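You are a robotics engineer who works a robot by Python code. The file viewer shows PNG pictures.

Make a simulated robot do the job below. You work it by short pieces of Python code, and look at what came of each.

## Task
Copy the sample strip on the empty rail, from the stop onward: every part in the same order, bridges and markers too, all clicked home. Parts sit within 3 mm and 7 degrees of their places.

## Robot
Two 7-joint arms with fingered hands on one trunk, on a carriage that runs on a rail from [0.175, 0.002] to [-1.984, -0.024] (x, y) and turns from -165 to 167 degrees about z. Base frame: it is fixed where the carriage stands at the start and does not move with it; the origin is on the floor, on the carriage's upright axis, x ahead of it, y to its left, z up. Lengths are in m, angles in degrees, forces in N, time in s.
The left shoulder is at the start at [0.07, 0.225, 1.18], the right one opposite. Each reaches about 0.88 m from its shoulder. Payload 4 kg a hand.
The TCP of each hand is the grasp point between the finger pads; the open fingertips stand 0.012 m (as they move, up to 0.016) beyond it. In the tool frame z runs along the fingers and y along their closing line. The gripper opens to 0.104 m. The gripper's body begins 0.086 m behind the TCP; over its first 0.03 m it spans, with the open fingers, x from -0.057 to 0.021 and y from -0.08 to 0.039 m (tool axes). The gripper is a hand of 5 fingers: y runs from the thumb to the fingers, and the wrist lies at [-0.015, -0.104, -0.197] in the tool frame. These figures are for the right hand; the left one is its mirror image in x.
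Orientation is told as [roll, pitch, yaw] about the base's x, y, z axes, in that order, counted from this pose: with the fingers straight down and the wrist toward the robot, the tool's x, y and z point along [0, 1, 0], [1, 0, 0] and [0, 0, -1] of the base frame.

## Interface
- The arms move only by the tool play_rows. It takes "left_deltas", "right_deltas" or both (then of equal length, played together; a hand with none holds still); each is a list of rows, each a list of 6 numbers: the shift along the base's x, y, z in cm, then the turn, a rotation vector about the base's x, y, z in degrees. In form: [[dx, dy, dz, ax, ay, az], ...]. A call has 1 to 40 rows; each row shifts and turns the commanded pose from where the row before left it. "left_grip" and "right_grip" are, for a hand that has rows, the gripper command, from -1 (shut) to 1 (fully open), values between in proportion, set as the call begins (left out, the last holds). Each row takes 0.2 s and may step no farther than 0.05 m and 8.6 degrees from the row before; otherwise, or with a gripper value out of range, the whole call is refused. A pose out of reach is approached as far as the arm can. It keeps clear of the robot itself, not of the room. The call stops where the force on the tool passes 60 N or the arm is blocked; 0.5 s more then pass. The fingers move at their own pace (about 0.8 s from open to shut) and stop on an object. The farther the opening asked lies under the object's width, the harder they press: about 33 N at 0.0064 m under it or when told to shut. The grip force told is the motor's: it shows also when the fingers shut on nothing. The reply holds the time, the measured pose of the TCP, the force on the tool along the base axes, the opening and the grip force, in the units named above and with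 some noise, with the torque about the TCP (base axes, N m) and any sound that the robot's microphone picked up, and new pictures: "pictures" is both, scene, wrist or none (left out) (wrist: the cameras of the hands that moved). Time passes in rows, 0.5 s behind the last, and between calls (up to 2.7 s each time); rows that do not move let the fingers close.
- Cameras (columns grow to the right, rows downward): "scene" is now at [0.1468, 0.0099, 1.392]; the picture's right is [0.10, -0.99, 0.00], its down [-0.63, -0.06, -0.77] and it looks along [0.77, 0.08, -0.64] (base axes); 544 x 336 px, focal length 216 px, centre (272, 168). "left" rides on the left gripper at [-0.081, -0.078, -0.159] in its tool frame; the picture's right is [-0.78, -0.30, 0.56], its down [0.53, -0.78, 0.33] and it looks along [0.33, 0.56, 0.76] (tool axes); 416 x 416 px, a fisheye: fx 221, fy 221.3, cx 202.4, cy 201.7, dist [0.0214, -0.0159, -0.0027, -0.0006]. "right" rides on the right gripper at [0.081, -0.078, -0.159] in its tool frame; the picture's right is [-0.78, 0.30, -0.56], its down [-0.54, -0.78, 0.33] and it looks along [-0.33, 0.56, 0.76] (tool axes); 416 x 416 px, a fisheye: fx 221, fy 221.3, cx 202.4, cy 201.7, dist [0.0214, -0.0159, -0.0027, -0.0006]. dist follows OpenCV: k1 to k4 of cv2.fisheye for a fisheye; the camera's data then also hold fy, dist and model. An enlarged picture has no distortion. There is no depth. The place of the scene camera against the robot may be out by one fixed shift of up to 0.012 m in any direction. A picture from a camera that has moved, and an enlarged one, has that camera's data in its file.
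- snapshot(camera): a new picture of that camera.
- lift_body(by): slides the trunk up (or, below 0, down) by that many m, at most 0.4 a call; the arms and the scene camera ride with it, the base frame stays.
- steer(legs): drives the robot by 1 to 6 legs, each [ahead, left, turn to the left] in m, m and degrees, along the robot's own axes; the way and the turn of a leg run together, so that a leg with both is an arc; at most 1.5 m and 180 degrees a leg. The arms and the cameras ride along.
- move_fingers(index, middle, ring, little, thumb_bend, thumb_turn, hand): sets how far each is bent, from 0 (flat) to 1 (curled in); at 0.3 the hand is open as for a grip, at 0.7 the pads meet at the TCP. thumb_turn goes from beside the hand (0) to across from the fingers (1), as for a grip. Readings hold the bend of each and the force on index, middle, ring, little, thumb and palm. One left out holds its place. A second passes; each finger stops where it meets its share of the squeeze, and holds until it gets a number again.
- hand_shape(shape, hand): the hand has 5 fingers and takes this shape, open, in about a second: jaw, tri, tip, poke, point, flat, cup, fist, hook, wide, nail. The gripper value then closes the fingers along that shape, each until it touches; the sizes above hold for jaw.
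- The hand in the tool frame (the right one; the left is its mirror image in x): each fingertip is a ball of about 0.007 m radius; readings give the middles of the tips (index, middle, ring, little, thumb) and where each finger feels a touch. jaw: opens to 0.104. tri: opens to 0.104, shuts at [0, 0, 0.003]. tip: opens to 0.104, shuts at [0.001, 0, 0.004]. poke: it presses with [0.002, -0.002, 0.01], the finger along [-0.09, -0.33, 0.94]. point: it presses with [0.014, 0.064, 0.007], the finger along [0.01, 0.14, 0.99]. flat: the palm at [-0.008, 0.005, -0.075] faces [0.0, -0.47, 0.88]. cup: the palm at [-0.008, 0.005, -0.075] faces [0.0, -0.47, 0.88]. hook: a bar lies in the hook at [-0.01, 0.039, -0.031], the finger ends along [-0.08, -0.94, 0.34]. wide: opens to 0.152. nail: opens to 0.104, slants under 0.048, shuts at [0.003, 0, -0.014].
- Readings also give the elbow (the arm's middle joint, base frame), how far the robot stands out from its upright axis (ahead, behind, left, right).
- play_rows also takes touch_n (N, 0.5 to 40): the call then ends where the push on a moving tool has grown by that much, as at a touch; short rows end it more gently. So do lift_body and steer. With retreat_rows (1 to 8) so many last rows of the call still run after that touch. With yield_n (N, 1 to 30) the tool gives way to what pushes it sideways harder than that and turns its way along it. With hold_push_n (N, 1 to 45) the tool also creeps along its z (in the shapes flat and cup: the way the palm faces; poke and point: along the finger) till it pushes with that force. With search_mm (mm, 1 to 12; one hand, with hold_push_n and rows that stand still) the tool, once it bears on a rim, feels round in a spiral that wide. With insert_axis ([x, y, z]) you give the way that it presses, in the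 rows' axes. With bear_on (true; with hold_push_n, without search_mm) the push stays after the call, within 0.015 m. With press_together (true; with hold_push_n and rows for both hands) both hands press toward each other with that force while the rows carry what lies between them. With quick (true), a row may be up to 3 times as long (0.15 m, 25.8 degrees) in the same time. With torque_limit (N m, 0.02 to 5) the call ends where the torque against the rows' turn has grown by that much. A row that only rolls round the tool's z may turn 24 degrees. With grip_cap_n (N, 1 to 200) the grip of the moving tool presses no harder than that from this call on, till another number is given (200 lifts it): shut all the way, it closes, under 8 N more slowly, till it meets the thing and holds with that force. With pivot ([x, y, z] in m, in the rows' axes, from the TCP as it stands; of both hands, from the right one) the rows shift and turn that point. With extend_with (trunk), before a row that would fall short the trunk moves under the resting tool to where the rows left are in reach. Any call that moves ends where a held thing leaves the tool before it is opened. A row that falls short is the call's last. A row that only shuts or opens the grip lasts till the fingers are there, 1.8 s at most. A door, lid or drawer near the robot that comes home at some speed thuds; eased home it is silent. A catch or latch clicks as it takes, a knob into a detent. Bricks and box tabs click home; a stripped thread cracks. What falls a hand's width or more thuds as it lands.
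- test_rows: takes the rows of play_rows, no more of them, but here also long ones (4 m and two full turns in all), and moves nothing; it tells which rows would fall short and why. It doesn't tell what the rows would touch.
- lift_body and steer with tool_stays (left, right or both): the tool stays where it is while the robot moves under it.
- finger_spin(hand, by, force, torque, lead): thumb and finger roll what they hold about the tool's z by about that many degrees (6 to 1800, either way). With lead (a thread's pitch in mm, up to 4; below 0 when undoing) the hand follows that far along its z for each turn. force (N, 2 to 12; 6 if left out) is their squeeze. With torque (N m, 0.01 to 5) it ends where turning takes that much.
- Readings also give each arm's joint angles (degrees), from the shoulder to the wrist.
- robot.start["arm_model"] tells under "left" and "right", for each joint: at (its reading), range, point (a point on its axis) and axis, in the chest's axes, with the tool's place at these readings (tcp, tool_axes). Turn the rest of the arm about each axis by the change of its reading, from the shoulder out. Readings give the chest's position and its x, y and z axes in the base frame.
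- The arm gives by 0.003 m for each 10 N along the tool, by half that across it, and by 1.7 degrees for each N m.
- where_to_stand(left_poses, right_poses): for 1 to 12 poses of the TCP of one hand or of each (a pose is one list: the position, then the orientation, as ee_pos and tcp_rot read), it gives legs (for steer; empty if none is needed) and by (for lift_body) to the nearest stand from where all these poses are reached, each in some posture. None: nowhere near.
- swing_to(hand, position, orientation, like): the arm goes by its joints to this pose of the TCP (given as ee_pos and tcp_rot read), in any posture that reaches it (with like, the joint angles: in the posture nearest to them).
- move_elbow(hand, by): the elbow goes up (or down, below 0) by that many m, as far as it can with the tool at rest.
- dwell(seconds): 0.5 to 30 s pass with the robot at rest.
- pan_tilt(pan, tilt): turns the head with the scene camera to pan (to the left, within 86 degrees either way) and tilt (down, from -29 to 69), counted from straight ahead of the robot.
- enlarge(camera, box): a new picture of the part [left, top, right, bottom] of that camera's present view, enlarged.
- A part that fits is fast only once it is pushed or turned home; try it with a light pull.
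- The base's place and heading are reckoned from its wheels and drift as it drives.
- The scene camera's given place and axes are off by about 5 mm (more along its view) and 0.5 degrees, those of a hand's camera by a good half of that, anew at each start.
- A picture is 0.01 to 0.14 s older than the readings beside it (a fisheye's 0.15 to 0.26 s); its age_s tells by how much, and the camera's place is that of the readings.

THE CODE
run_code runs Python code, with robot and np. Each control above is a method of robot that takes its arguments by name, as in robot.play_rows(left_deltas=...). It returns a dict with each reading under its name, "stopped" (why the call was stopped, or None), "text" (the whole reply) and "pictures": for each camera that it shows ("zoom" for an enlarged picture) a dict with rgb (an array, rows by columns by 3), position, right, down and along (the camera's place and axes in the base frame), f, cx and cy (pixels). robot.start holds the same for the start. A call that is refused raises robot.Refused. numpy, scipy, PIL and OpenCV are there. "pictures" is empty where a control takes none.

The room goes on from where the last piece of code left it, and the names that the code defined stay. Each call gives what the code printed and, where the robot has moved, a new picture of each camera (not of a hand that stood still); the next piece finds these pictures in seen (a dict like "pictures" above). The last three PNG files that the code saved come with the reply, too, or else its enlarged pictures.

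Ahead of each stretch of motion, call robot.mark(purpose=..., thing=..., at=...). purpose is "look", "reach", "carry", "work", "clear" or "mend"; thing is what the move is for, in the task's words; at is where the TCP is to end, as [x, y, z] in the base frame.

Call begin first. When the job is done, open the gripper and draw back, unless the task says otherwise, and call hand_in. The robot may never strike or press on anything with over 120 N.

Request:
begin()

```text
The code runs in /workdir/runs/start0.
time: 0.0
left_ee_pos: [0.4934, 0.2488, 1.187]
left_tcp_rot: [0.1, 0.0, 0.0]
left_ft_force: [1.0, 0.9, -0.5]
left_torque: [0.0, -0.01, -0.01]
left_opening: 0.1039
left_gripper_force: 0.0
left_shape: jaw
left_bend: [0.3, 0.3, 0.3, 0.3, 0.3, 0.97]
left_finger forces: [0.0, 0.1, 0.0, 0.0, 0.1, 0.1]
left_fingertips: [[-0.0052, 0.0577, 0.0032], [0.0112, 0.0596, 0.0041], [0.0278, 0.06, 0.0001], [0.043, 0.0566, -0.0186], [-0.0005, -0.0591, 0.0023]]
left_joint angles: [80.5, 48.7, -36.1, 116.7, 69.2, -115.2, 49.3]
left_elbow: [0.3028, 0.4748, 1.1579]
right_ee_pos: [0.4976, -0.1505, 1.1555]
right_tcp_rot: [0.0, 0.0, 0.1]
right_ft_force: [-0.2, 1.0, -0.3]
right_torque: [-0.01, 0.04, 0.01]
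right_opening: 0.1036
right_gripper_force: 0.0
right_shape: jaw
right_bend: [0.3, 0.3, 0.3, 0.3, 0.3, 0.97]
right_finger forces: [0.0, 0.0, 0.1, 0.0, 0.0, 0.1]
right_fingertips: [[0.0054, 0.0574, 0.0026], [-0.011, 0.059, 0.0043], [-0.0276, 0.0588, 0.0004], [-0.0432, 0.0565, -0.0192], [0.0001, -0.0592, 0.0022]]
right_joint angles: [90.8, 41.5, -57.2, 118.5, -110.6, 107.8, -114.0]
right_elbow: [0.3339, -0.4365, 1.1968]
trunk travel left (down, up): [-0.675, 0.265]
robot x, y, heading: [-0.0008, 0.0002, 0.0]
stands out: [0.574, 2.206, 0.553, 0.514]
chest position: [0.0002, 0.0005, 1.1805]
chest axes: [[1.0, 0.0, 0.0], [0.0, 1.0, 0.0], [0.0, 0.0, 1.0]]
head pan, tilt: [5.8, 39.6]
at 0 s; pictures: scene, right, left
```

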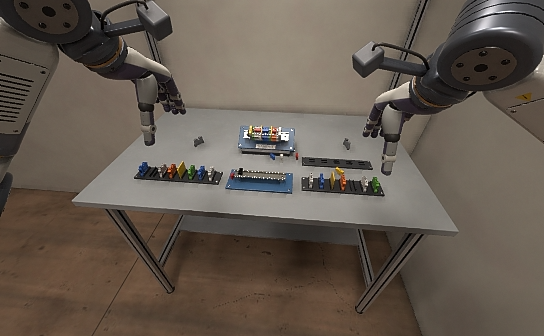

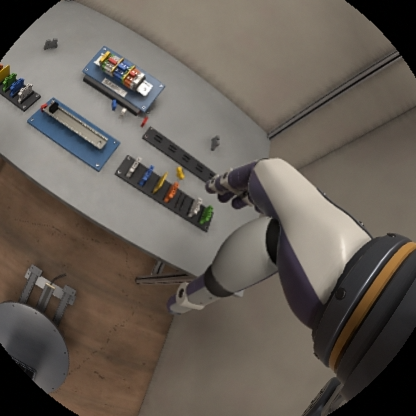

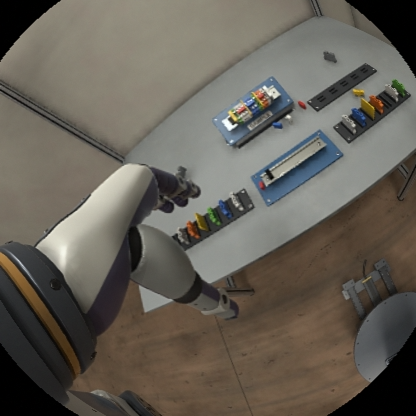

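```python
import os, json
from PIL import Image
print(robot.start.keys())
for k,v in robot.start['pictures'].items():
    print(k, {a:(b if a!='rgb' else b.shape) for a,b in v.items()})
print(robot.start['arm_model'])
def save(p,name,scale=1):
    im=Image.fromarray(p['rgb'])
    if scale!=1: im=im.resize((int(im.width*scale),int(im.height*scale)),Image.LANCZOS)
    im.save(name)
Z={}
for n,b in dict(sample=[226,115,316,171],rail=[216,155,306,211],).items():
    r=robot.enlarge(camera='scene',box=b)
    Z[n]=r['pictures']['zoom']
    print({a:(b if a!='rgb' else b.shape) for a,b in Z[n].items()})
    save(Z[n],n+'.png')
print(r['text'])
```

```text
dict_keys(['stopped', 'text', 'time', 'left_ee_pos', 'left_tcp_rot', 'left_ft_force', 'left_torque', 'left_opening', 'left_gripper_force', 'left_shape', 'left_bend', 'left_finger forces', 'left_fingertips', 'left_joint angles', 'left_elbow', 'right_ee_pos', 'right_tcp_rot', 'right_ft_force', 'right_torque', 'right_opening', 'right_gripper_force', 'right_shape', 'right_bend', 'right_finger forces', 'right_fingertips', 'right_joint angles', 'right_elbow', 'trunk travel left (down, up)', 'robot x, y, heading', 'stands out', 'chest position', 'chest axes', 'head pan, tilt', 'pictures', 'arm_model'])
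scene {'position': array([0.1468, 0.0099, 1.392 ]), 'right': array([ 0.1018, -0.9948,  0.    ]), 'down': array([-0.6342, -0.0649, -0.7704]), 'along': array([ 0.7664,  0.0784, -0.6375]), 'f': 216.5, 'cx': 272.0, 'cy': 168.0, 'age_s': 0.049, 'rgb': (336, 544, 3)}
right {'position': array([ 0.4207, -0.0695,  1.3163]), 'right': array([ 0.2982, -0.775 ,  0.5572]), 'down': array([-0.7766, -0.5364, -0.3304]), 'along': array([ 0.555 , -0.3342, -0.7618]), 'f': 221.0, 'cx': 202.4, 'cy': 201.7, 'fy': 221.3, 'dist': array([ 0.0214, -0.0159, -0.0027, -0.0006]), 'model': 'fisheye', 'age_s': 0.216, 'rgb': (416, 416, 3)}
left {'position': array([0.4147, 0.1668, 1.347 ]), 'right': array([-0.2959, -0.7768, -0.5559]), 'down': array([-0.7768,  0.5344, -0.3331]), 'along': array([ 0.5559,  0.3333, -0.7615]), 'f': 221.0, 'cx': 202.4, 'cy': 201.7, 'fy': 221.3, 'dist': array([ 0.0214, -0.0159, -0.0027, -0.0006]), 'model': 'fisheye', 'age_s': 0.236, 'rgb': (416, 416, 3)}
{'left': {'at': [80.54, 48.7, -36.14, 116.74, 69.2, -115.17, 49.25], 'range': [[-66.0, 170.0], [-23.0, 147.0], [-147.0, 147.0], [2.0, 144.0], [-164.0, 164.0], [-115.0, 115.0], [-172.0, 172.0]], 'point': [[0.07, 0.155, 0.0], [0.07, 0.225, 0.0], [0.1364, 0.3016, -0.0111], [0.3027, 0.4726, -0.0224], [0.3416, 0.4123, 0.0534], [0.3886, 0.2632, 0.2046], [0.4217, 0.2632, 0.1607]], 'axis': [[0.0, -1.0, 0.0], [0.1643, 0.0, 0.9864], [-0.651, -0.7513, 0.1084], [0.5016, -0.533, -0.6814], [-0.2159, 0.6856, -0.6952], [-0.605, -0.6528, -0.4559], [-0.6018, 0.0, 0.7986]], 'slides': [False, False, False, False, False, False, False], 'tcp': [0.493, 0.2482, 0.0074], 'tool_axes': [[-0.0001, 1.0, 0.0], [1.0, 0.0001, 0.0], [0.0, 0.0, -1.0]]}, 'right': {'at': [90.85, 41.55, -57.22, 118.53, -110.64, 107.8, -114.05], 'range': [[-66.0, 170.0], [-23.0, 147.0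], [-147.0, 147.0], [2.0, 144.0], [-164.0, 164.0], [-115.0, 115.0], [-172.0, 172.0]], 'point': [[0.07, -0.155, 0.0], [0.07, -0.225, 0.0], [0.1463, -0.2927, 0.0011], [0.3354, -0.4379, 0.0148], [0.3666, -0.3545, 0.0691], [0.3939, -0.1653, 0.1731], [0.427, -0.1653, 0.1291]], 'axis': [[0.0, -1.0, 0.0], [0.0148, 0.0, -0.9999], [0.7483, -0.6633, 0.0111], [-0.3716, -0.4052, 0.8353], [0.1254, 0.8695, 0.4777], [-0.7298, 0.407, -0.5493], [0.6015, 0.0005, -0.7989]], 'slides': [False, False, False, False, False, False, False], 'tcp': [0.4983, -0.1502, -0.0242], 'tool_axes': [[-0.0008, 1.0, 0.0001], [1.0, 0.0008, -0.0004], [-0.0004, 0.0001, -1.0]]}}
{'position': array([0.1468, 0.0099, 1.392 ]), 'right': array([ 0.1018, -0.9948,  0.    ]), 'down': array([-0.6342, -0.0649, -0.7704]), 'along': array([ 0.7664,  0.0784, -0.6375]), 'f': 1299.2, 'cx': 278.0, 'cy': 318.0, 'age_s': 0.049, 'rgb': (336, 544, 3)}
{'position': array([0.1468, 0.0099, 1.392 ]), 'right': array([ 0.1018, -0.9948,  0.    ]), 'down': array([-0.6342, -0.0649, -0.7704]), 'along': array([ 0.7664,  0.0784, -0.6375]), 'f': 1299.2, 'cx': 338.0, 'cy': 78.0, 'age_s': 0.049, 'rgb': (336, 544, 3)}
6.00 times; it has an f, cx and cy of its own
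at 0 s; pictures: sample.png, rail.png
```

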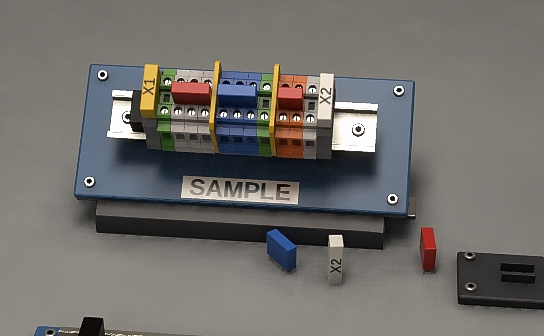

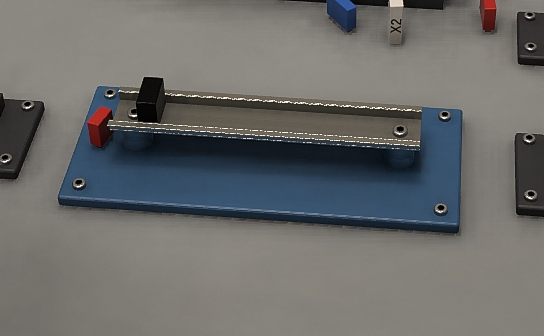

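```python
def zoom(cam,b,name,scale=2):
    r=robot.enlarge(camera=cam,box=b)
    p=r['pictures']['zoom']
    Z[name]=p
    save(p,name+'.png',scale)
    return p
zoom('scene',[132,148,222,204],'lrack')
zoom('scene',[298,150,388,206],'rrack')
zoom('scene',[242,118,292,149],'sample2')
```

```text
at 0 s; pictures: lrack.png, rrack.png, sample2.png
```

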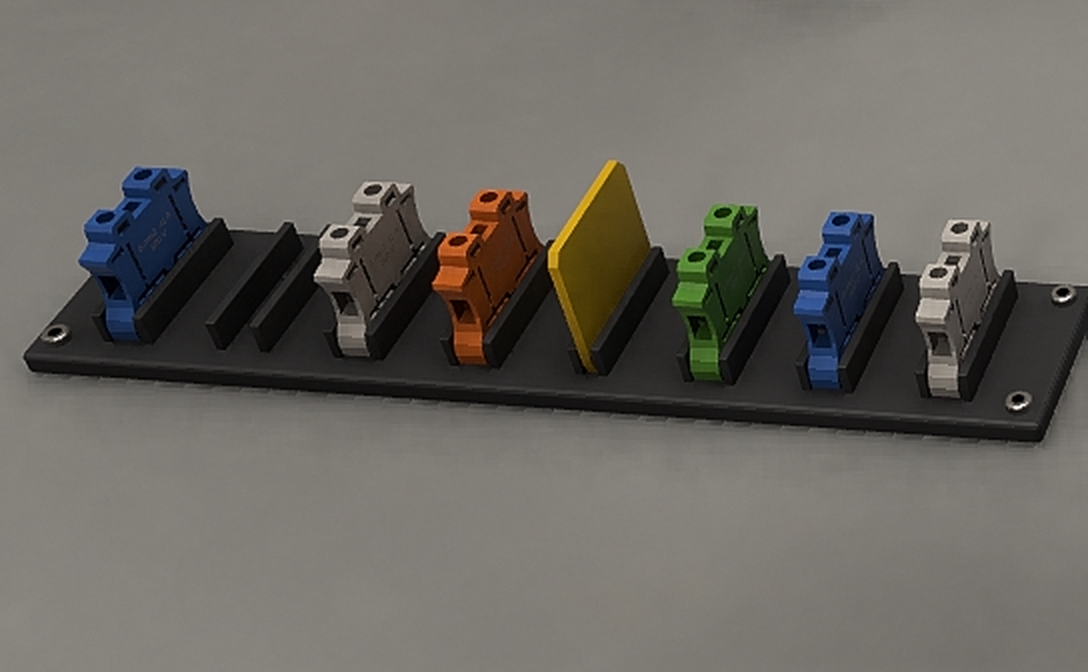

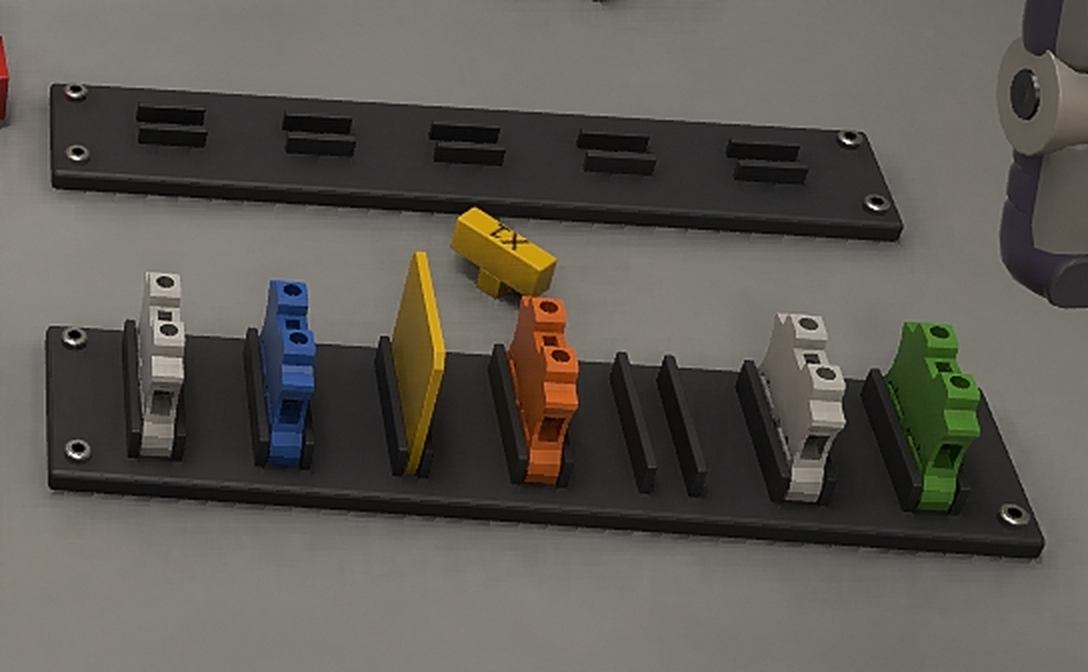

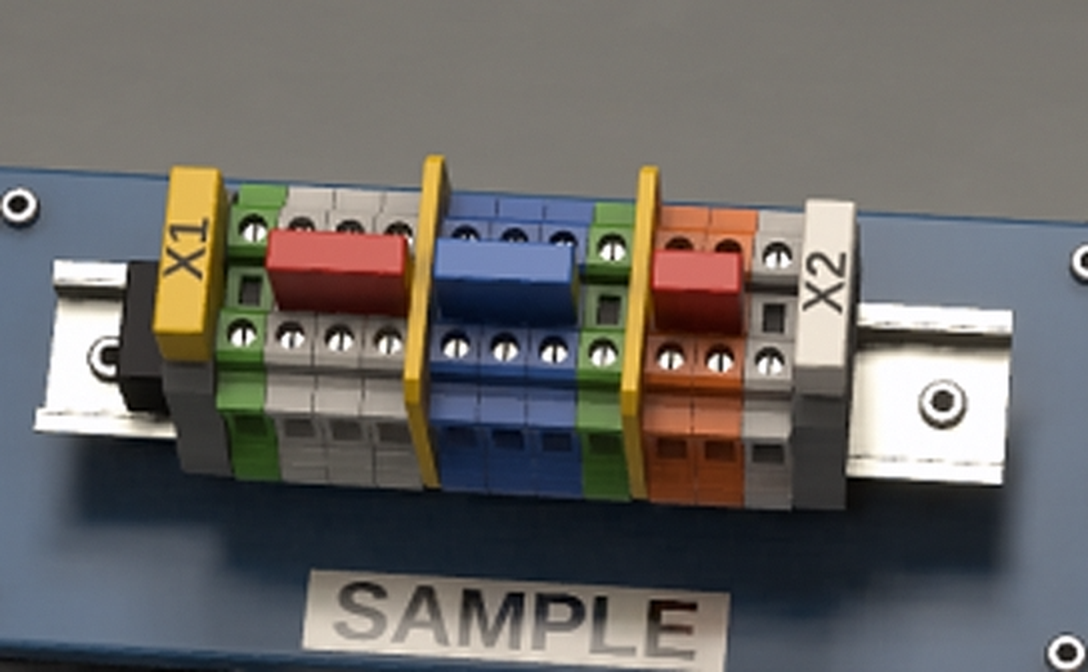

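```python
zoom('scene',[174,126,224,157],'lbr')
zoom('scene',[322,128,372,159],'rbr')
zoom('scene',[258,144,308,175],'loose')
```

```text
at 0 s; pictures: lbr.png, rbr.png, loose.png
```

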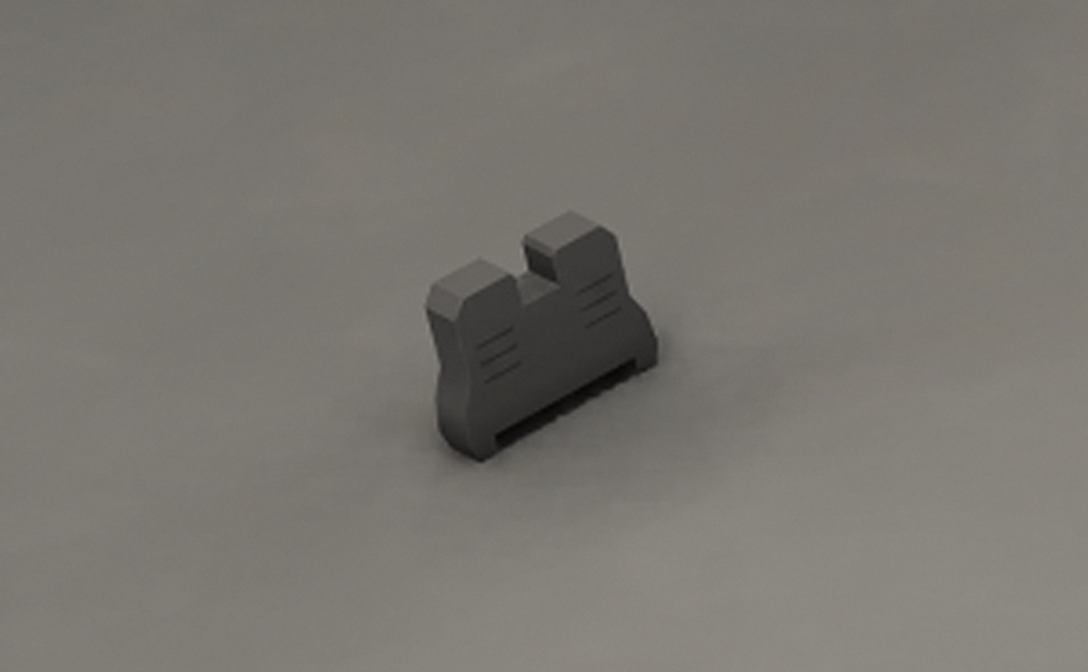

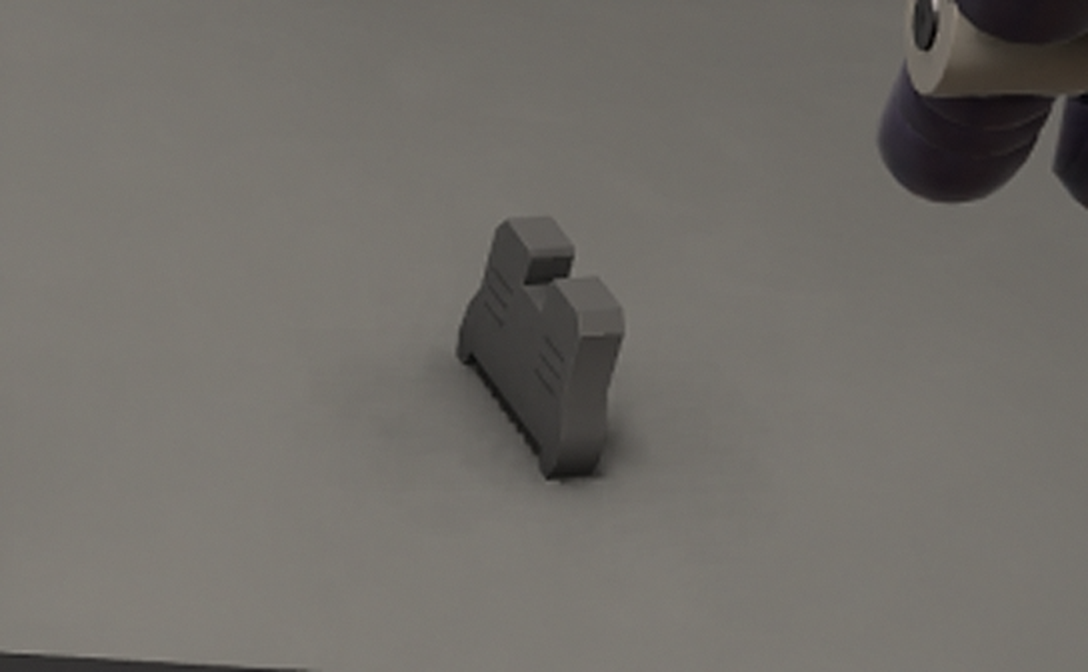

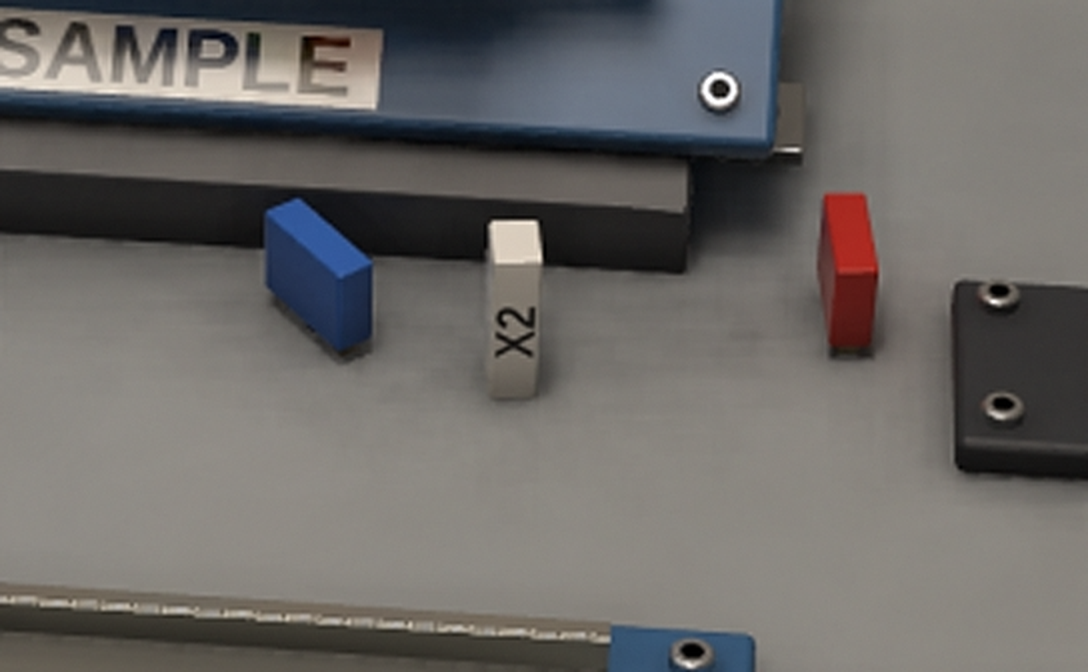

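```python
zoom('scene',[220,160,270,191],'railL')
zoom('right',[20,40,170,190],'r_over')
zoom('left',[205,70,355,220],'l_over')
```

```text
at 0 s; pictures: railL.png, r_over.png, l_over.png
```

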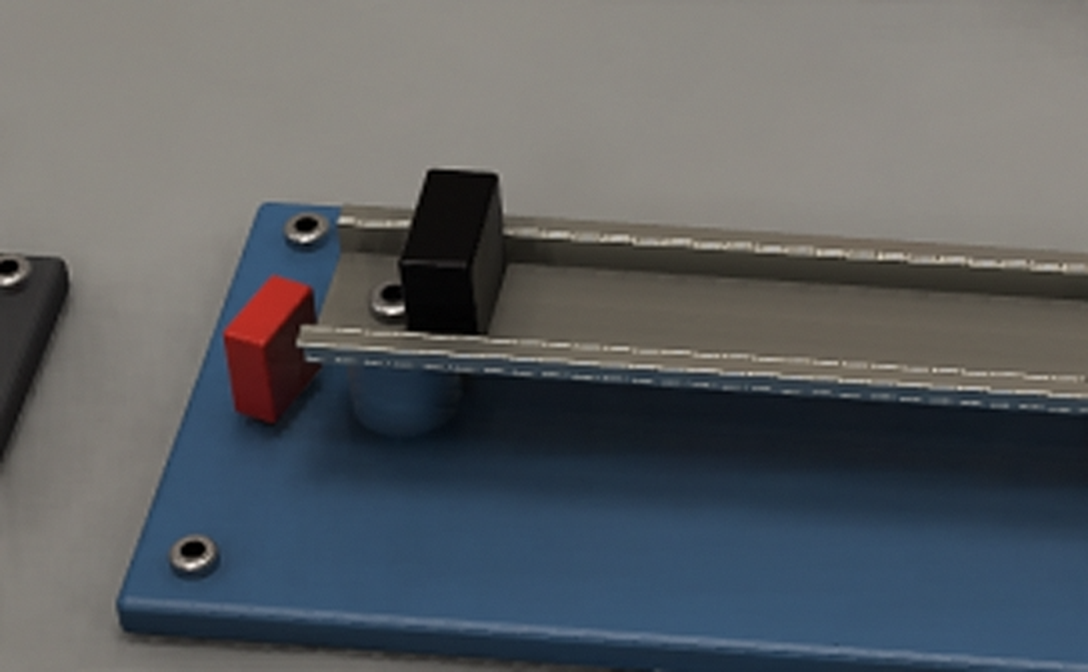

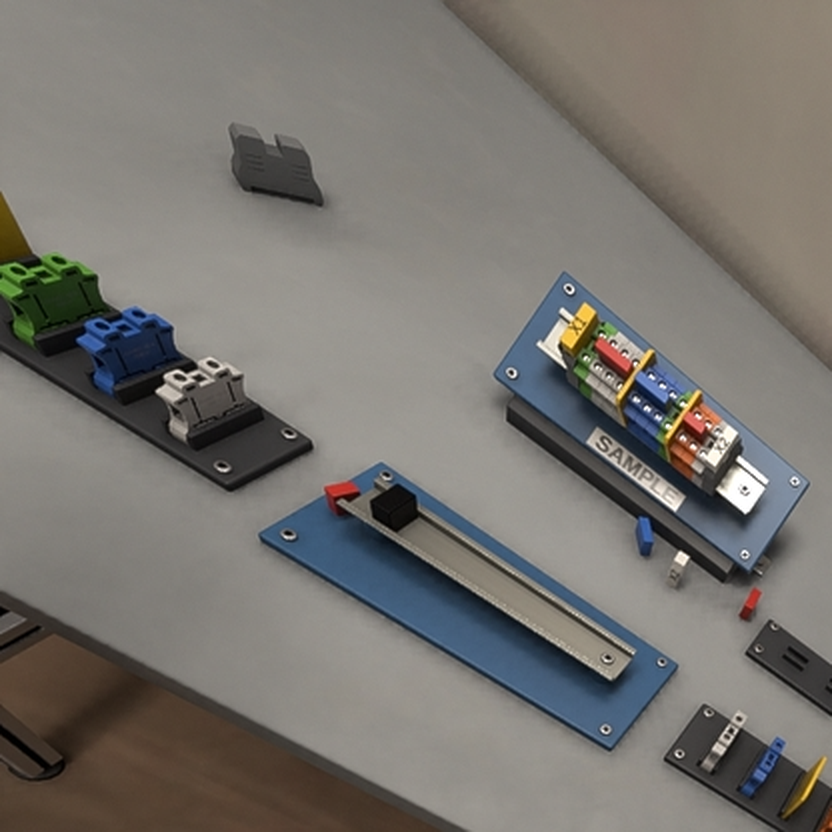

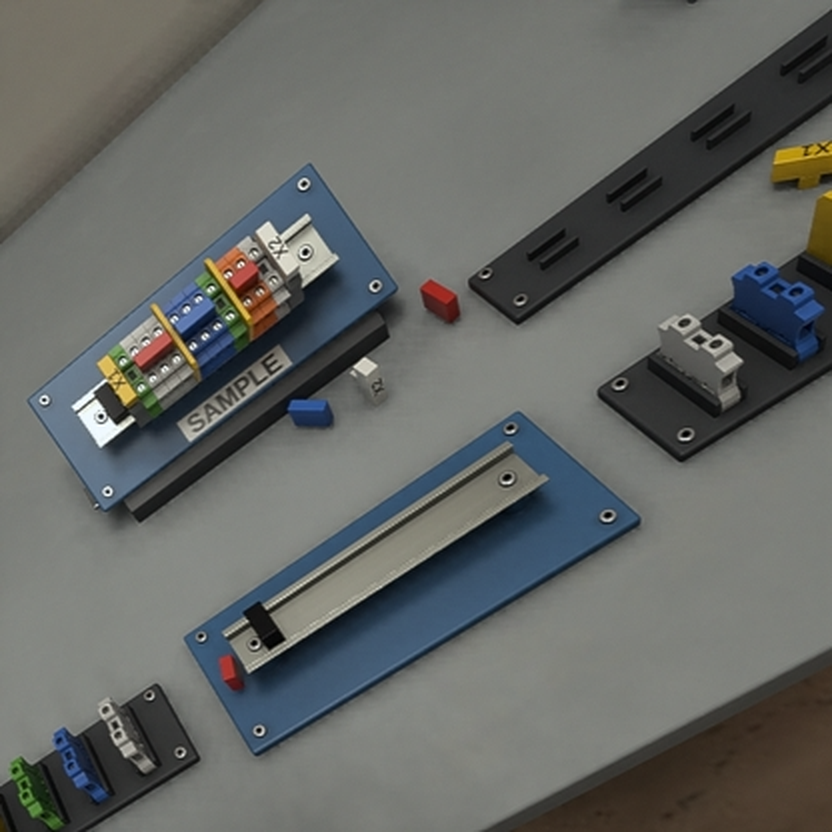

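```python
import cv2
from scipy.spatial.transform import Rotation as Rot
from scipy.optimize import least_squares
np.set_printoptions(precision=4,suppress=True,linewidth=160)
def ray(p,u,v):
    if p.get('model')=='fisheye':
        K=np.array([[p['f'],0,p['cx']],[0,p['fy'],p['cy']],[0,0,1]])
        x,y=cv2.fisheye.undistortPoints(np.array([[[u,v]]],float),K,np.array(p['dist']))[0,0]
    else:
        x=(u-p['cx'])/p['f']; y=(v-p['cy'])/p.get('fy',p['f'])
    d=p['right']*x+p['down']*y+p['along']
    return np.array(p['position']),d/np.linalg.norm(d)
def proj(p,X):
    X=np.asarray(X,float); d=X-p['position']
    x=d@p['right'];y=d@p['down'];z=d@p['along']
    if p.get('model')=='fisheye':
        r=np.hypot(x,y); th=np.arctan2(r,z); k=p['dist']
        td=th*(1+k[0]*th**2+k[1]*th**4+k[2]*th**6+k[3]*th**8)
        return np.stack([p['cx']+p['f']*td*x/r,p['cy']+p['fy']*td*y/r],-1)
    return np.stack([p['cx']+p['f']*x/z,p['cy']+p.get('fy',p['f'])*y/z],-1)
def tri(obs):
    A=np.zeros((3,3));b=np.zeros(3);R=[]
    for p,u,v in obs:
        o,d=ray(p,u,v);M=np.eye(3)-np.outer(d,d);A+=M;b+=M@o;R.append((o,M))
    X=np.linalg.solve(A,b)
    return X,[round(float(np.linalg.norm(M@(X-o))*1000),1) for o,M in R]
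def onz(p,u,v,z):
    o,d=ray(p,u,v);return o+d*(z-o[2])/d[2]
for k in ['r_over','l_over']:
    print({a:(b if a!='rgb' else b.shape) for a,b in Z[k].items()})
S=Z['rail'];R_=Z['r_over'];L_=Z['l_over']
pts={'FL':((79,183.5),(289,535),(259,731)),'FR':((440.5,208.5),(605,729),(608,516)),'BL':((109.5,93),(387,476),(201,637)),'BR':((444.5,115),(662,662),(511,428)),'railscrewR':((400,129),(608,658),(507,478))}
for k,(s,r,l) in pts.items():
    print(k,tri([(S,*s),(R_,r[0]/2,r[1]/2),(L_,l[0]/2,l[1]/2)]),tri([(R_,r[0]/2,r[1]/2),(L_,l[0]/2,l[1]/2)]))
```

```text
{'position': array([ 0.4207, -0.0695,  1.3163]), 'right': array([ 0.2982, -0.775 ,  0.5572]), 'down': array([-0.7766, -0.5364, -0.3304]), 'along': array([ 0.555 , -0.3342, -0.7618]), 'f': 308.6, 'cx': 461.5, 'cy': 420.3, 'age_s': 0.216, 'rgb': (416, 416, 3)}
{'position': array([0.4147, 0.1668, 1.347 ]), 'right': array([-0.2959, -0.7768, -0.5559]), 'down': array([-0.7768,  0.5344, -0.3331]), 'along': array([ 0.5559,  0.3333, -0.7615]), 'f': 434.8, 'cx': -5.3, 'cy': 367.8, 'age_s': 0.236, 'rgb': (416, 416, 3)}
FL (array([0.6601, 0.2108, 0.8698]), [3.4, 3.5, 5.5]) (array([0.6636, 0.2136, 0.8596]), [3.6, 3.6])
FR (array([0.6622, 0.0056, 0.8694]), [3.0, 3.5, 6.3]) (array([0.6652, 0.0052, 0.8606]), [4.5, 4.5])
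BL (array([0.7384, 0.2115, 0.8709]), [4.0, 3.7, 5.9]) (array([0.7435, 0.2141, 0.8603]), [3.9, 3.9])
BR (array([0.7406, 0.0061, 0.8701]), [3.3, 3.6, 6.5]) (array([0.745 , 0.0056, 0.8611]), [4.6, 4.6])
railscrewR (array([0.7014, 0.0313, 0.8911]), [3.6, 3.4, 6.4]) (array([0.7054, 0.0312, 0.8816]), [4.3, 4.3])
at 0 s; pictures: none, as the robot has not moved
```

```python
zoom('right',[0,65,45,110],'r_lrack',2.5)
zoom('left',[335,85,385,135],'l_rrack',2.5)
zoom('left',[262,95,312,145],'l_loose',2.5)
for k in ['r_lrack','l_rrack','l_loose']: print(Z[k]['f'])
```

```text
559.9
762.6
1357.1
at 0 s; pictures: r_lrack.png, l_rrack.png, l_loose.png
```

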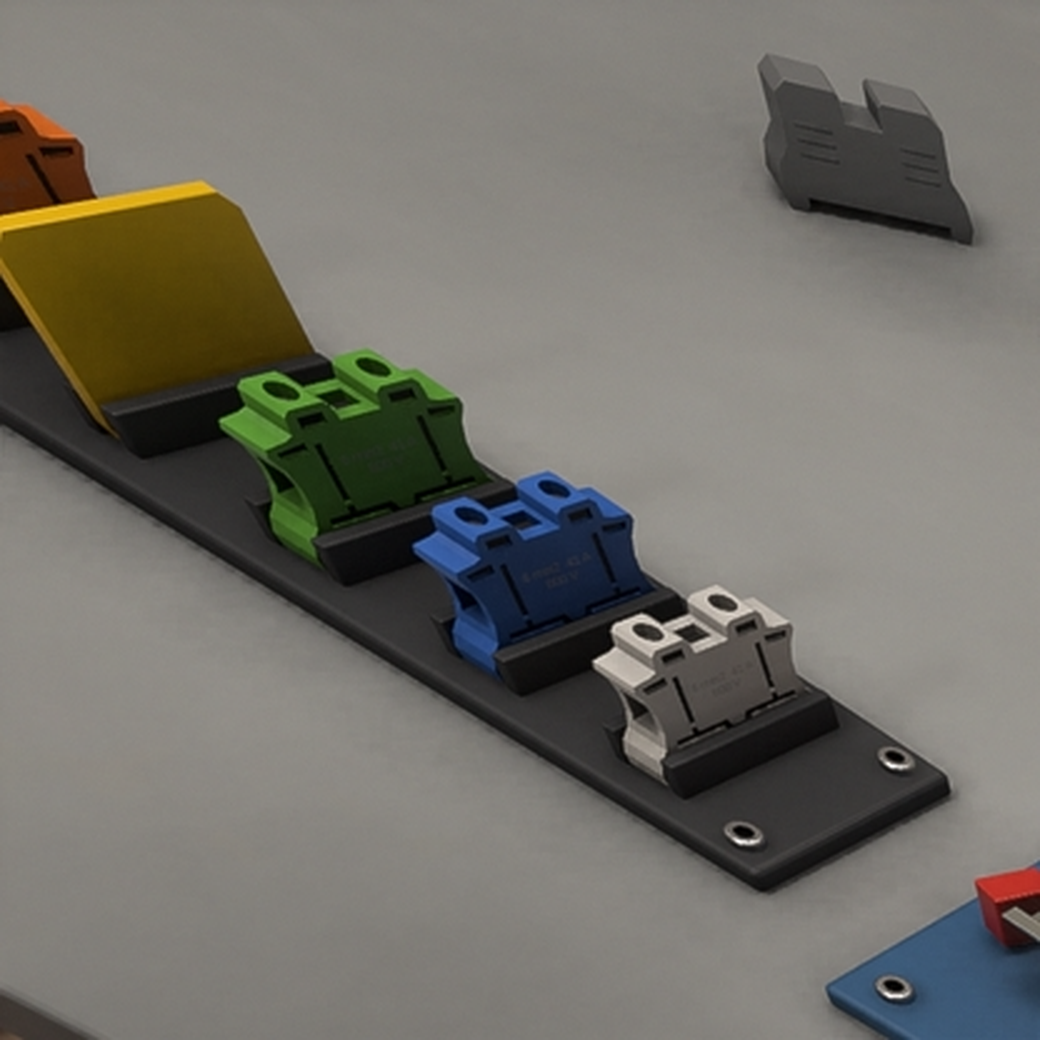

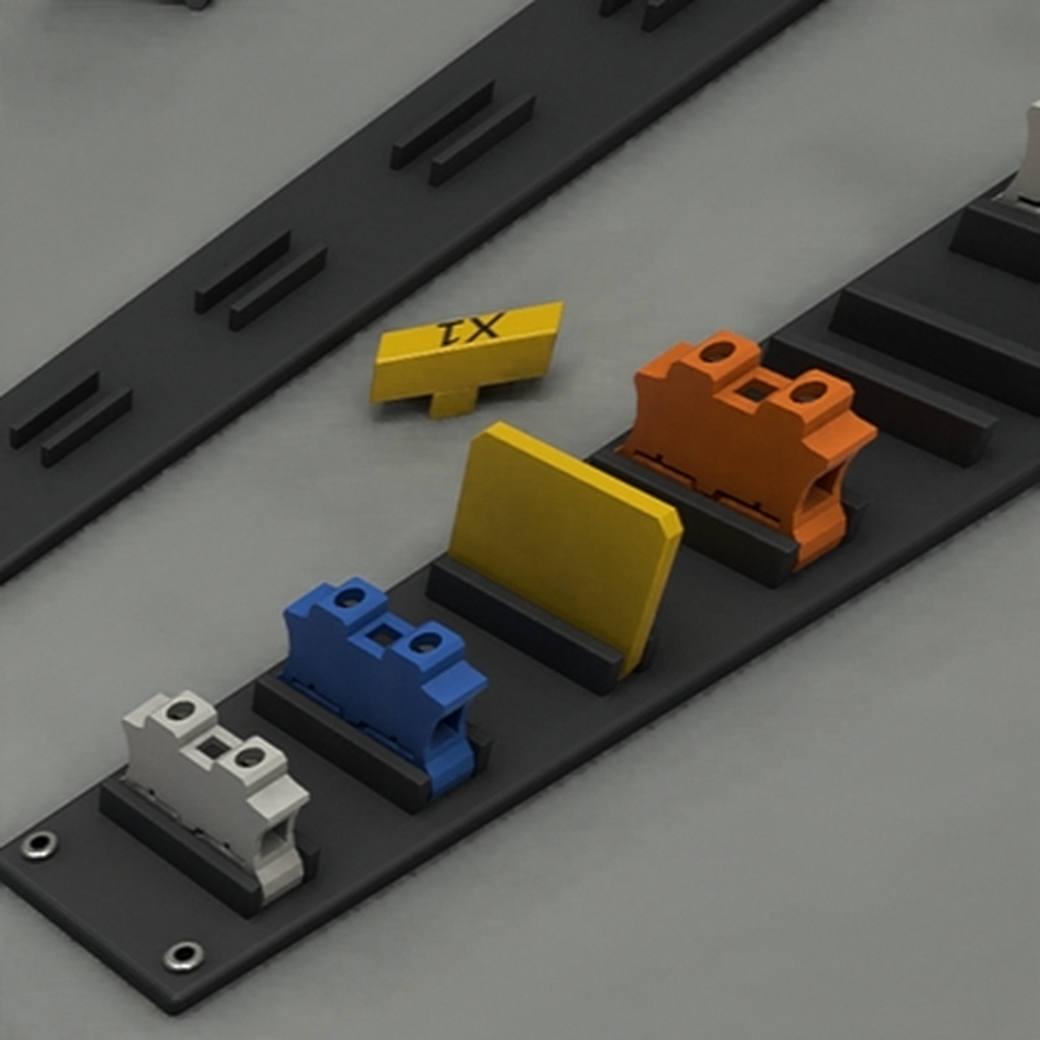

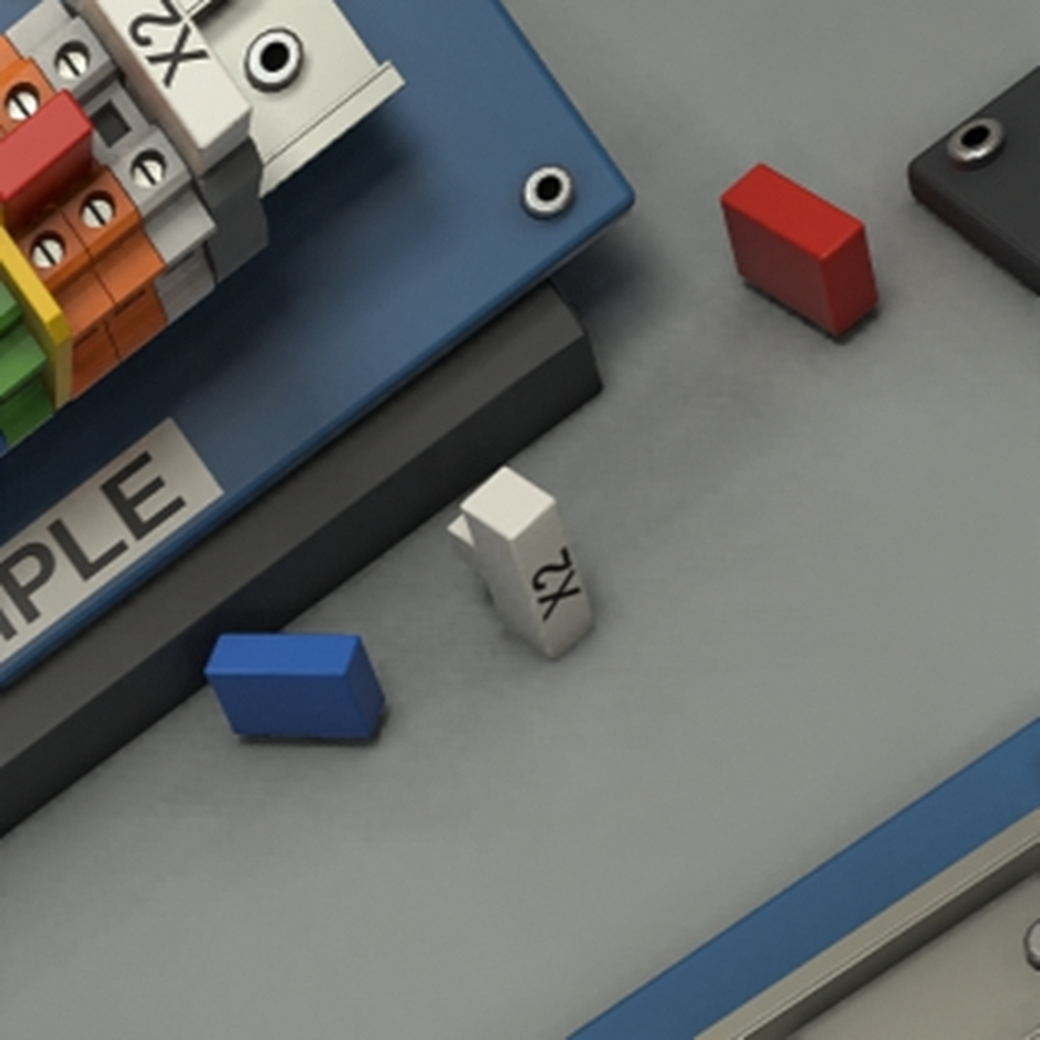

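```python
def T2(a,pa,b,pb,sa=2,sb=2):
    return tri([(Z[a],pa[0]/sa,pa[1]/sa),(Z[b],pb[0]/sb,pb[1]/sb)])
print('L grey near screw',T2('lrack',(937,272),'r_lrack',(648,632),2,2.5))
print('L grey far screw',T2('lrack',(959,228),'r_lrack',(722,602),2,2.5))
print('L green near screw',T2('lrack',(697,257),'r_lrack',(282,390),2,2.5))
print('L rack screw',T2('lrack',(1018,400),'r_lrack',(744,832),2,2.5))
print('R grey near',T2('rrack',(169,330),'l_rrack',(251,757),2,2.5))
print('R grey far',T2('rrack',(165,282),'l_rrack',(181,711),2,2.5))
print('R orange near',T2('rrack',(561,356),'l_rrack',(809,392),2,2.5))
print('R rack screw',T2('rrack',(78,449),'l_rrack',(184,955),2,2.5))
zt=0.866
for n,(k,u,v) in dict(lbr=('lbr',565,410),rbr=('rbr',525,415),blue=('loose',320,325),x2=('loose',513,385),red3=('loose',846,322),x1=('rrack',492,288),lblue=('lrack',150,300),rgreen=('rrack',925,460)).items():
    print(n,onz(Z[k],u/2,v/2,zt))
for nm,lp,rp in [('all',[[0.70,0.53,0.89,0,0,0],[0.70,0.05,0.91,0,0,0],[0.92,0.40,0.88,0,0,-30],[0.70,0.2,0.88,0,0,0]],[[0.70,-0.26,0.89,0,0,0],[0.70,0.18,0.91,0,0,0],[0.93,-0.22,0.88,0,0,0],[0.82,0.05,0.87,0,0,0]])]:
    print(robot.where_to_stand(left_poses=lp,right_poses=rp))
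```

```text
L grey near screw (array([0.6935, 0.2815, 0.9046]), [2.4, 2.4])
L grey far screw (array([0.7134, 0.2815, 0.9049]), [2.2, 2.2])
L green near screw (array([0.693 , 0.3533, 0.9043]), [2.4, 2.4])
L rack screw (array([0.6803, 0.2595, 0.8688]), [2.0, 2.0])
R grey near (array([ 0.6861, -0.0638,  0.9096]), [4.3, 4.3])
R grey far (array([ 0.7058, -0.0634,  0.9098]), [4.4, 4.4])
R orange near (array([ 0.6886, -0.1704,  0.907 ]), [4.6, 4.6])
R rack screw (array([ 0.6722, -0.042 ,  0.8756]), [4.1, 4.1])
lbr [0.9046 0.4041 0.866 ]
rbr [ 0.952 -0.229  0.866]
blue [0.8358 0.0777 0.866 ]
x2 [0.8214 0.0409 0.866 ]
red3 [ 0.8466 -0.0191  0.866 ]
x1 [ 0.7697 -0.1735  0.866 ]
lblue [0.702 0.543 0.866]
rgreen [ 0.7064 -0.2863  0.866 ]
{'stopped': None, 'text': 'legs: None\nby: None', 'legs': None, 'by': None, 'pictures': {}}
at 0 s; pictures: scene
```

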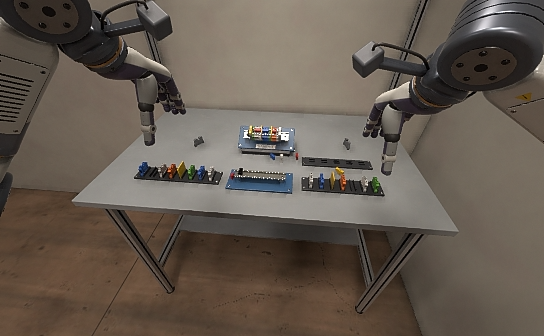

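```python
AM=robot.start['arm_model']
R0=np.array([[0,1,0],[1,0,0],[0,0,-1]],float).T
def rpy2R(r): return Rot.from_euler('xyz',r,degrees=True).as_matrix()@R0
def R2rpy(R): return Rot.from_matrix(R@R0.T).as_euler('xyz',degrees=True)
def fk(h,q,full=False):
    m=AM[h];R=np.eye(3);t=np.zeros(3);P=[]
    for i in range(7):
        a=np.array(m['axis'][i]);a=a/np.linalg.norm(a);p=np.array(m['point'][i])
        P.append(R@p+t)
        Ri=Rot.from_rotvec(a*np.radians(q[i]-m['at'][i])).as_matrix()
        t=R@(p-Ri@p)+t;R=R@Ri
    out=(R@np.array(m['tcp'])+t,R@np.array(m['tool_axes']).T)
    return out+(P,) if full else out
def ik(h,pos,R,chest,q0=None,w=0.002):
    m=AM[h];lo,hi=np.array(m['range']).T
    q0=np.clip(np.array(m['at'] if q0 is None else q0,float),lo+1,hi-1)
    def f(q):
        p,Rr=fk(h,q)
        return np.r_[(p+chest-pos)*1000,Rot.from_matrix(Rr@R.T).as_rotvec()*200,w*(q-q0)]
    s=least_squares(f,q0,bounds=(lo,hi),max_nfev=80)
    return s.x,np.linalg.norm(s.fun[:6])
poses={'left':[[0.70,0.54,0.89,0,0,0],[0.70,0.05,0.91,0,0,0],[0.905,0.40,0.885,0,0,-25],[0.70,0.2,0.88,0,0,0]],
'right':[[0.70,-0.285,0.89,0,0,0],[0.70,0.18,0.91,0,0,0],[0.95,-0.23,0.885,0,0,0],[0.83,0.08,0.875,0,0,0]]}
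for cx,cz in [(0.175,1.18),(0.175,1.10),(0.175,1.26),(0.1,1.18)]:
    print(cx,cz)
    for h in poses:
        for p in poses[h]:
            q,e=ik(h,np.array(p[:3]),rpy2R(p[3:]),np.array([cx,0,cz]))
            print('  ',h,p,np.round(q),round(e,1))
```

```text
0.175 1.18
   left [0.7, 0.54, 0.89, 0, 0, 0] [  5.  69.   1.  91.  68. -60.   1.] 0.0
   left [0.7, 0.05, 0.91, 0, 0, 0] [ 70.  30. -81. 114.  37. -90.  80.] 0.0
   left [0.905, 0.4, 0.885, 0, 0, -25] [ 62.  36. -37.  45.  68. -64. -33.] 0.0
   left [0.7, 0.2, 0.88, 0, 0, 0] [ 45.  50. -55. 120.  34. -81.  58.] 0.0
   right [0.7, -0.285, 0.89, 0, 0, 0] [  61.   68.  -73.  119. -135.   64. -122.] 0.0
   right [0.7, 0.18, 0.91, 0, 0, 0] [  75.   -9.  -86.   81. -143.   92.  -93.] 0.0
   right [0.95, -0.23, 0.885, 0, 0, 0] [  72.   26.  -71.   53. -127.   56. -151.] 0.0
   right [0.83, 0.08, 0.875, 0, 0, 0] [  73.    2.  -83.   67. -143.   75. -111.] 0.0
0.175 1.1
   left [0.7, 0.54, 0.89, 0, 0, 0] [ 14.  65.   8.  93.  66. -76.  -0.] 0.0
   left [0.7, 0.05, 0.91, 0, 0, 0] [  70.   27.  -67.  116.   42. -102.   73.] 0.0
   left [0.905, 0.4, 0.885, 0, 0, -25] [ 68.  38. -36.  49.  67. -73. -29.] 0.0
   left [0.7, 0.2, 0.88, 0, 0, 0] [ 54.  50. -51. 123.  43. -91.  57.] 0.0
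   right [0.7, -0.285, 0.89, 0, 0, 0] [  65.   68.  -63.  121. -125.   74. -127.] 0.0
   right [0.7, 0.18, 0.91, 0, 0, 0] [  83.   -9.  -81.   82. -136.   97.  -95.] 0.0
   right [0.95, -0.23, 0.885, 0, 0, 0] [  79.   27.  -68.   56. -124.   64. -152.] 0.0
   right [0.83, 0.08, 0.875, 0, 0, 0] [  80.    2.  -79.   71. -137.   81. -113.] 0.0
0.175 1.26
   left [0.7, 0.54, 0.89, 0, 0, 0] [  8.  70. -16.  86.  70. -44.   2.] 0.0
   left [0.7, 0.05, 0.91, 0, 0, 0] [ 53.  28. -74. 109.  23. -87.  74.] 0.0
   left [0.905, 0.4, 0.885, 0, 0, -25] [ 59.  32. -37.  34.  71. -56. -42.] 0.0
   left [0.7, 0.2, 0.88, 0, 0, 0] [ 38.  49. -59. 114.  25. -71.  60.] 0.0
   right [0.7, -0.285, 0.89, 0, 0, 0] [  53.   64.  -77.  113. -146.   56. -117.] 0.0
   right [0.7, 0.18, 0.91, 0, 0, 0] [  67.   -9.  -91.   76. -150.   85.  -92.] 0.0
   right [0.95, -0.23, 0.885, 0, 0, 0] [  67.   22.  -72.   44. -127.   47. -152.] 0.0
   right [0.83, 0.08, 0.875, 0, 0, 0] [  66.   -0.  -86.   60. -148.   66. -109.] 0.0
0.1 1.18
   left [0.7, 0.54, 0.89, 0, 0, 0] [ 34.  62. -23.  75.  66. -61.  -3.] 0.0
   left [0.7, 0.05, 0.91, 0, 0, 0] [ 63.  24. -68.  99.  33. -87.  64.] 0.0
   left [0.905, 0.4, 0.885, 0, 0, -25] [ 78.  21. -31.   7.  63. -54. -52.] 23.5
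   left [0.7, 0.2, 0.88, 0, 0, 0] [ 49.  42. -53. 104.  35. -78.  49.] 0.0
   right [0.7, -0.285, 0.89, 0, 0, 0] [  61.   58.  -68.  103. -132.   64. -131.] 0.0
   right [0.7, 0.18, 0.91, 0, 0, 0] [  76.  -11.  -84.   64. -141.   82. -103.] 0.0
   right [0.95, -0.23, 0.885, 0, 0, 0] [  82.    7.  -96.   11.  -90.   41. -172.] 16.7
   right [0.83, 0.08, 0.875, 0, 0, 0] [  75.   -9.  -78.   39. -140.   63. -125.] 0.0
at 0 s; pictures: none, as the robot has not moved
```

```python
last=robot.start
def pose(h,r=None):
    r=r or last
    return np.array(r[h+'_ee_pos']),rpy2R(r[h+'_tcp_rot'])
def delta(p0,Ra,p1,Rb):
    return list(np.r_[(np.array(p1)-p0)*100,np.degrees(Rot.from_matrix(Rb@Ra.T).as_rotvec())])
for hd in [0,6]:
    Rz=Rot.from_euler('z',-hd,degrees=True).as_matrix()
    for h in poses:
        for p in poses[h]:
            P=Rz@(np.array(p[:3])-[0.17,0,0]);R=Rz@rpy2R(p[3:])
            p0,Ra=pose(h)
            r=robot.test_rows(**{h+'_deltas':[delta(p0,Ra,P,R)]})
            print(hd,h,p,r['text'].replace('\n',' | '))
```

```text
0 left [0.7, 0.54, 0.89, 0, 0, 0] every row is in reach | left fingertips at the last pose, as now bent (base frame): [[0.588, 0.533, 0.887], [0.589, 0.55, 0.886], [0.59, 0.567, 0.89], [0.587, 0.582, 0.909], [0.471, 0.539, 0.888]]
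0 left [0.7, 0.05, 0.91, 0, 0, 0] every row is in reach | left fingertips at the last pose, as now bent (base frame): [[0.588, 0.043, 0.907], [0.589, 0.06, 0.906], [0.59, 0.077, 0.91], [0.587, 0.092, 0.929], [0.471, 0.049, 0.908]]
0 left [0.905, 0.4, 0.885, 0, 0, -25] every row is in reach | left fingertips at the last pose, as now bent (base frame): [[0.785, 0.369, 0.882], [0.793, 0.384, 0.881], [0.801, 0.399, 0.885], [0.804, 0.414, 0.904], [0.681, 0.424, 0.883]]
0 left [0.7, 0.2, 0.88, 0, 0, 0] every row is in reach | left fingertips at the last pose, as now bent (base frame): [[0.588, 0.193, 0.877], [0.589, 0.21, 0.876], [0.59, 0.227, 0.88], [0.587, 0.242, 0.899], [0.471, 0.199, 0.878]]
0 right [0.7, -0.285, 0.89, 0, 0, 0] every row is in reach | right fingertips at the last pose, as now bent (base frame): [[0.589, -0.279, 0.887], [0.59, -0.296, 0.886], [0.59, -0.313, 0.89], [0.588, -0.328, 0.909], [0.472, -0.285, 0.888]]
0 right [0.7, 0.18, 0.91, 0, 0, 0] every row is in reach | right fingertips at the last pose, as now bent (base frame): [[0.589, 0.186, 0.907], [0.59, 0.169, 0.906], [0.59, 0.152, 0.91], [0.588, 0.137, 0.929], [0.472, 0.18, 0.908]]
0 right [0.95, -0.23, 0.885, 0, 0, 0] every row is in reach | right fingertips at the last pose, as now bent (base frame): [[0.839, -0.224, 0.882], [0.84, -0.241, 0.881], [0.84, -0.258, 0.885], [0.838, -0.273, 0.904], [0.722, -0.23, 0.883]]
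0 right [0.83, 0.08, 0.875, 0, 0, 0] every row is in reach | right fingertips at the last pose, as now bent (base frame): [[0.719, 0.086, 0.872], [0.72, 0.069, 0.871], [0.72, 0.052, 0.875], [0.718, 0.037, 0.894], [0.602, 0.08, 0.873]]
6 left [0.7, 0.54, 0.89, 0, 0, 0] every row is in reach | left fingertips at the last pose, as now bent (base frame): [[0.64, 0.469, 0.887], [0.643, 0.486, 0.886], [0.646, 0.503, 0.89], [0.644, 0.518, 0.909], [0.524, 0.487, 0.888]]
6 left [0.7, 0.05, 0.91, 0, 0, 0] every row is in reach | left fingertips at the last pose, as now bent (base frame): [[0.589, -0.018, 0.907], [0.592, -0.002, 0.906], [0.595, 0.015, 0.91], [0.593, 0.031, 0.929], [0.473, 0.0, 0.908]]
6 left [0.905, 0.4, 0.885, 0, 0, -25] every row is in reach | left fingertips at the last pose, as now bent (base frame): [[0.819, 0.285, 0.882], [0.829, 0.299, 0.881], [0.838, 0.313, 0.885], [0.843, 0.328, 0.904], [0.722, 0.351, 0.883]]
6 left [0.7, 0.2, 0.88, 0, 0, 0] every row is in reach | left fingertips at the last pose, as now bent (base frame): [[0.605, 0.131, 0.877], [0.607, 0.148, 0.876], [0.61, 0.164, 0.88], [0.609, 0.18, 0.899], [0.489, 0.149, 0.878]]
6 right [0.7, -0.285, 0.89, 0, 0, 0] every row is in reach | right fingertips at the last pose, as now bent (base frame): [[0.556, -0.339, 0.887], [0.556, -0.356, 0.886], [0.554, -0.373, 0.89], [0.55, -0.387, 0.909], [0.439, -0.332, 0.888]]
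6 right [0.7, 0.18, 0.91, 0, 0, 0] every row is in reach | right fingertips at the last pose, as now bent (base frame): [[0.605, 0.124, 0.907], [0.604, 0.107, 0.906], [0.602, 0.09, 0.91], [0.599, 0.075, 0.929], [0.488, 0.13, 0.908]]
6 right [0.95, -0.23, 0.885, 0, 0, 0] every row is in reach | right fingertips at the last pose, as now bent (base frame): [[0.811, -0.31, 0.882], [0.81, -0.327, 0.881], [0.808, -0.344, 0.885], [0.805, -0.359, 0.904], [0.694, -0.304, 0.883]]
6 right [0.83, 0.08, 0.875, 0, 0, 0] every row is in reach | right fingertips at the last pose, as now bent (base frame): [[0.724, 0.011, 0.872], [0.723, -0.006, 0.871], [0.721, -0.023, 0.875], [0.718, -0.038, 0.894], [0.607, 0.017, 0.873]]
at 0 s; pictures: scene
```

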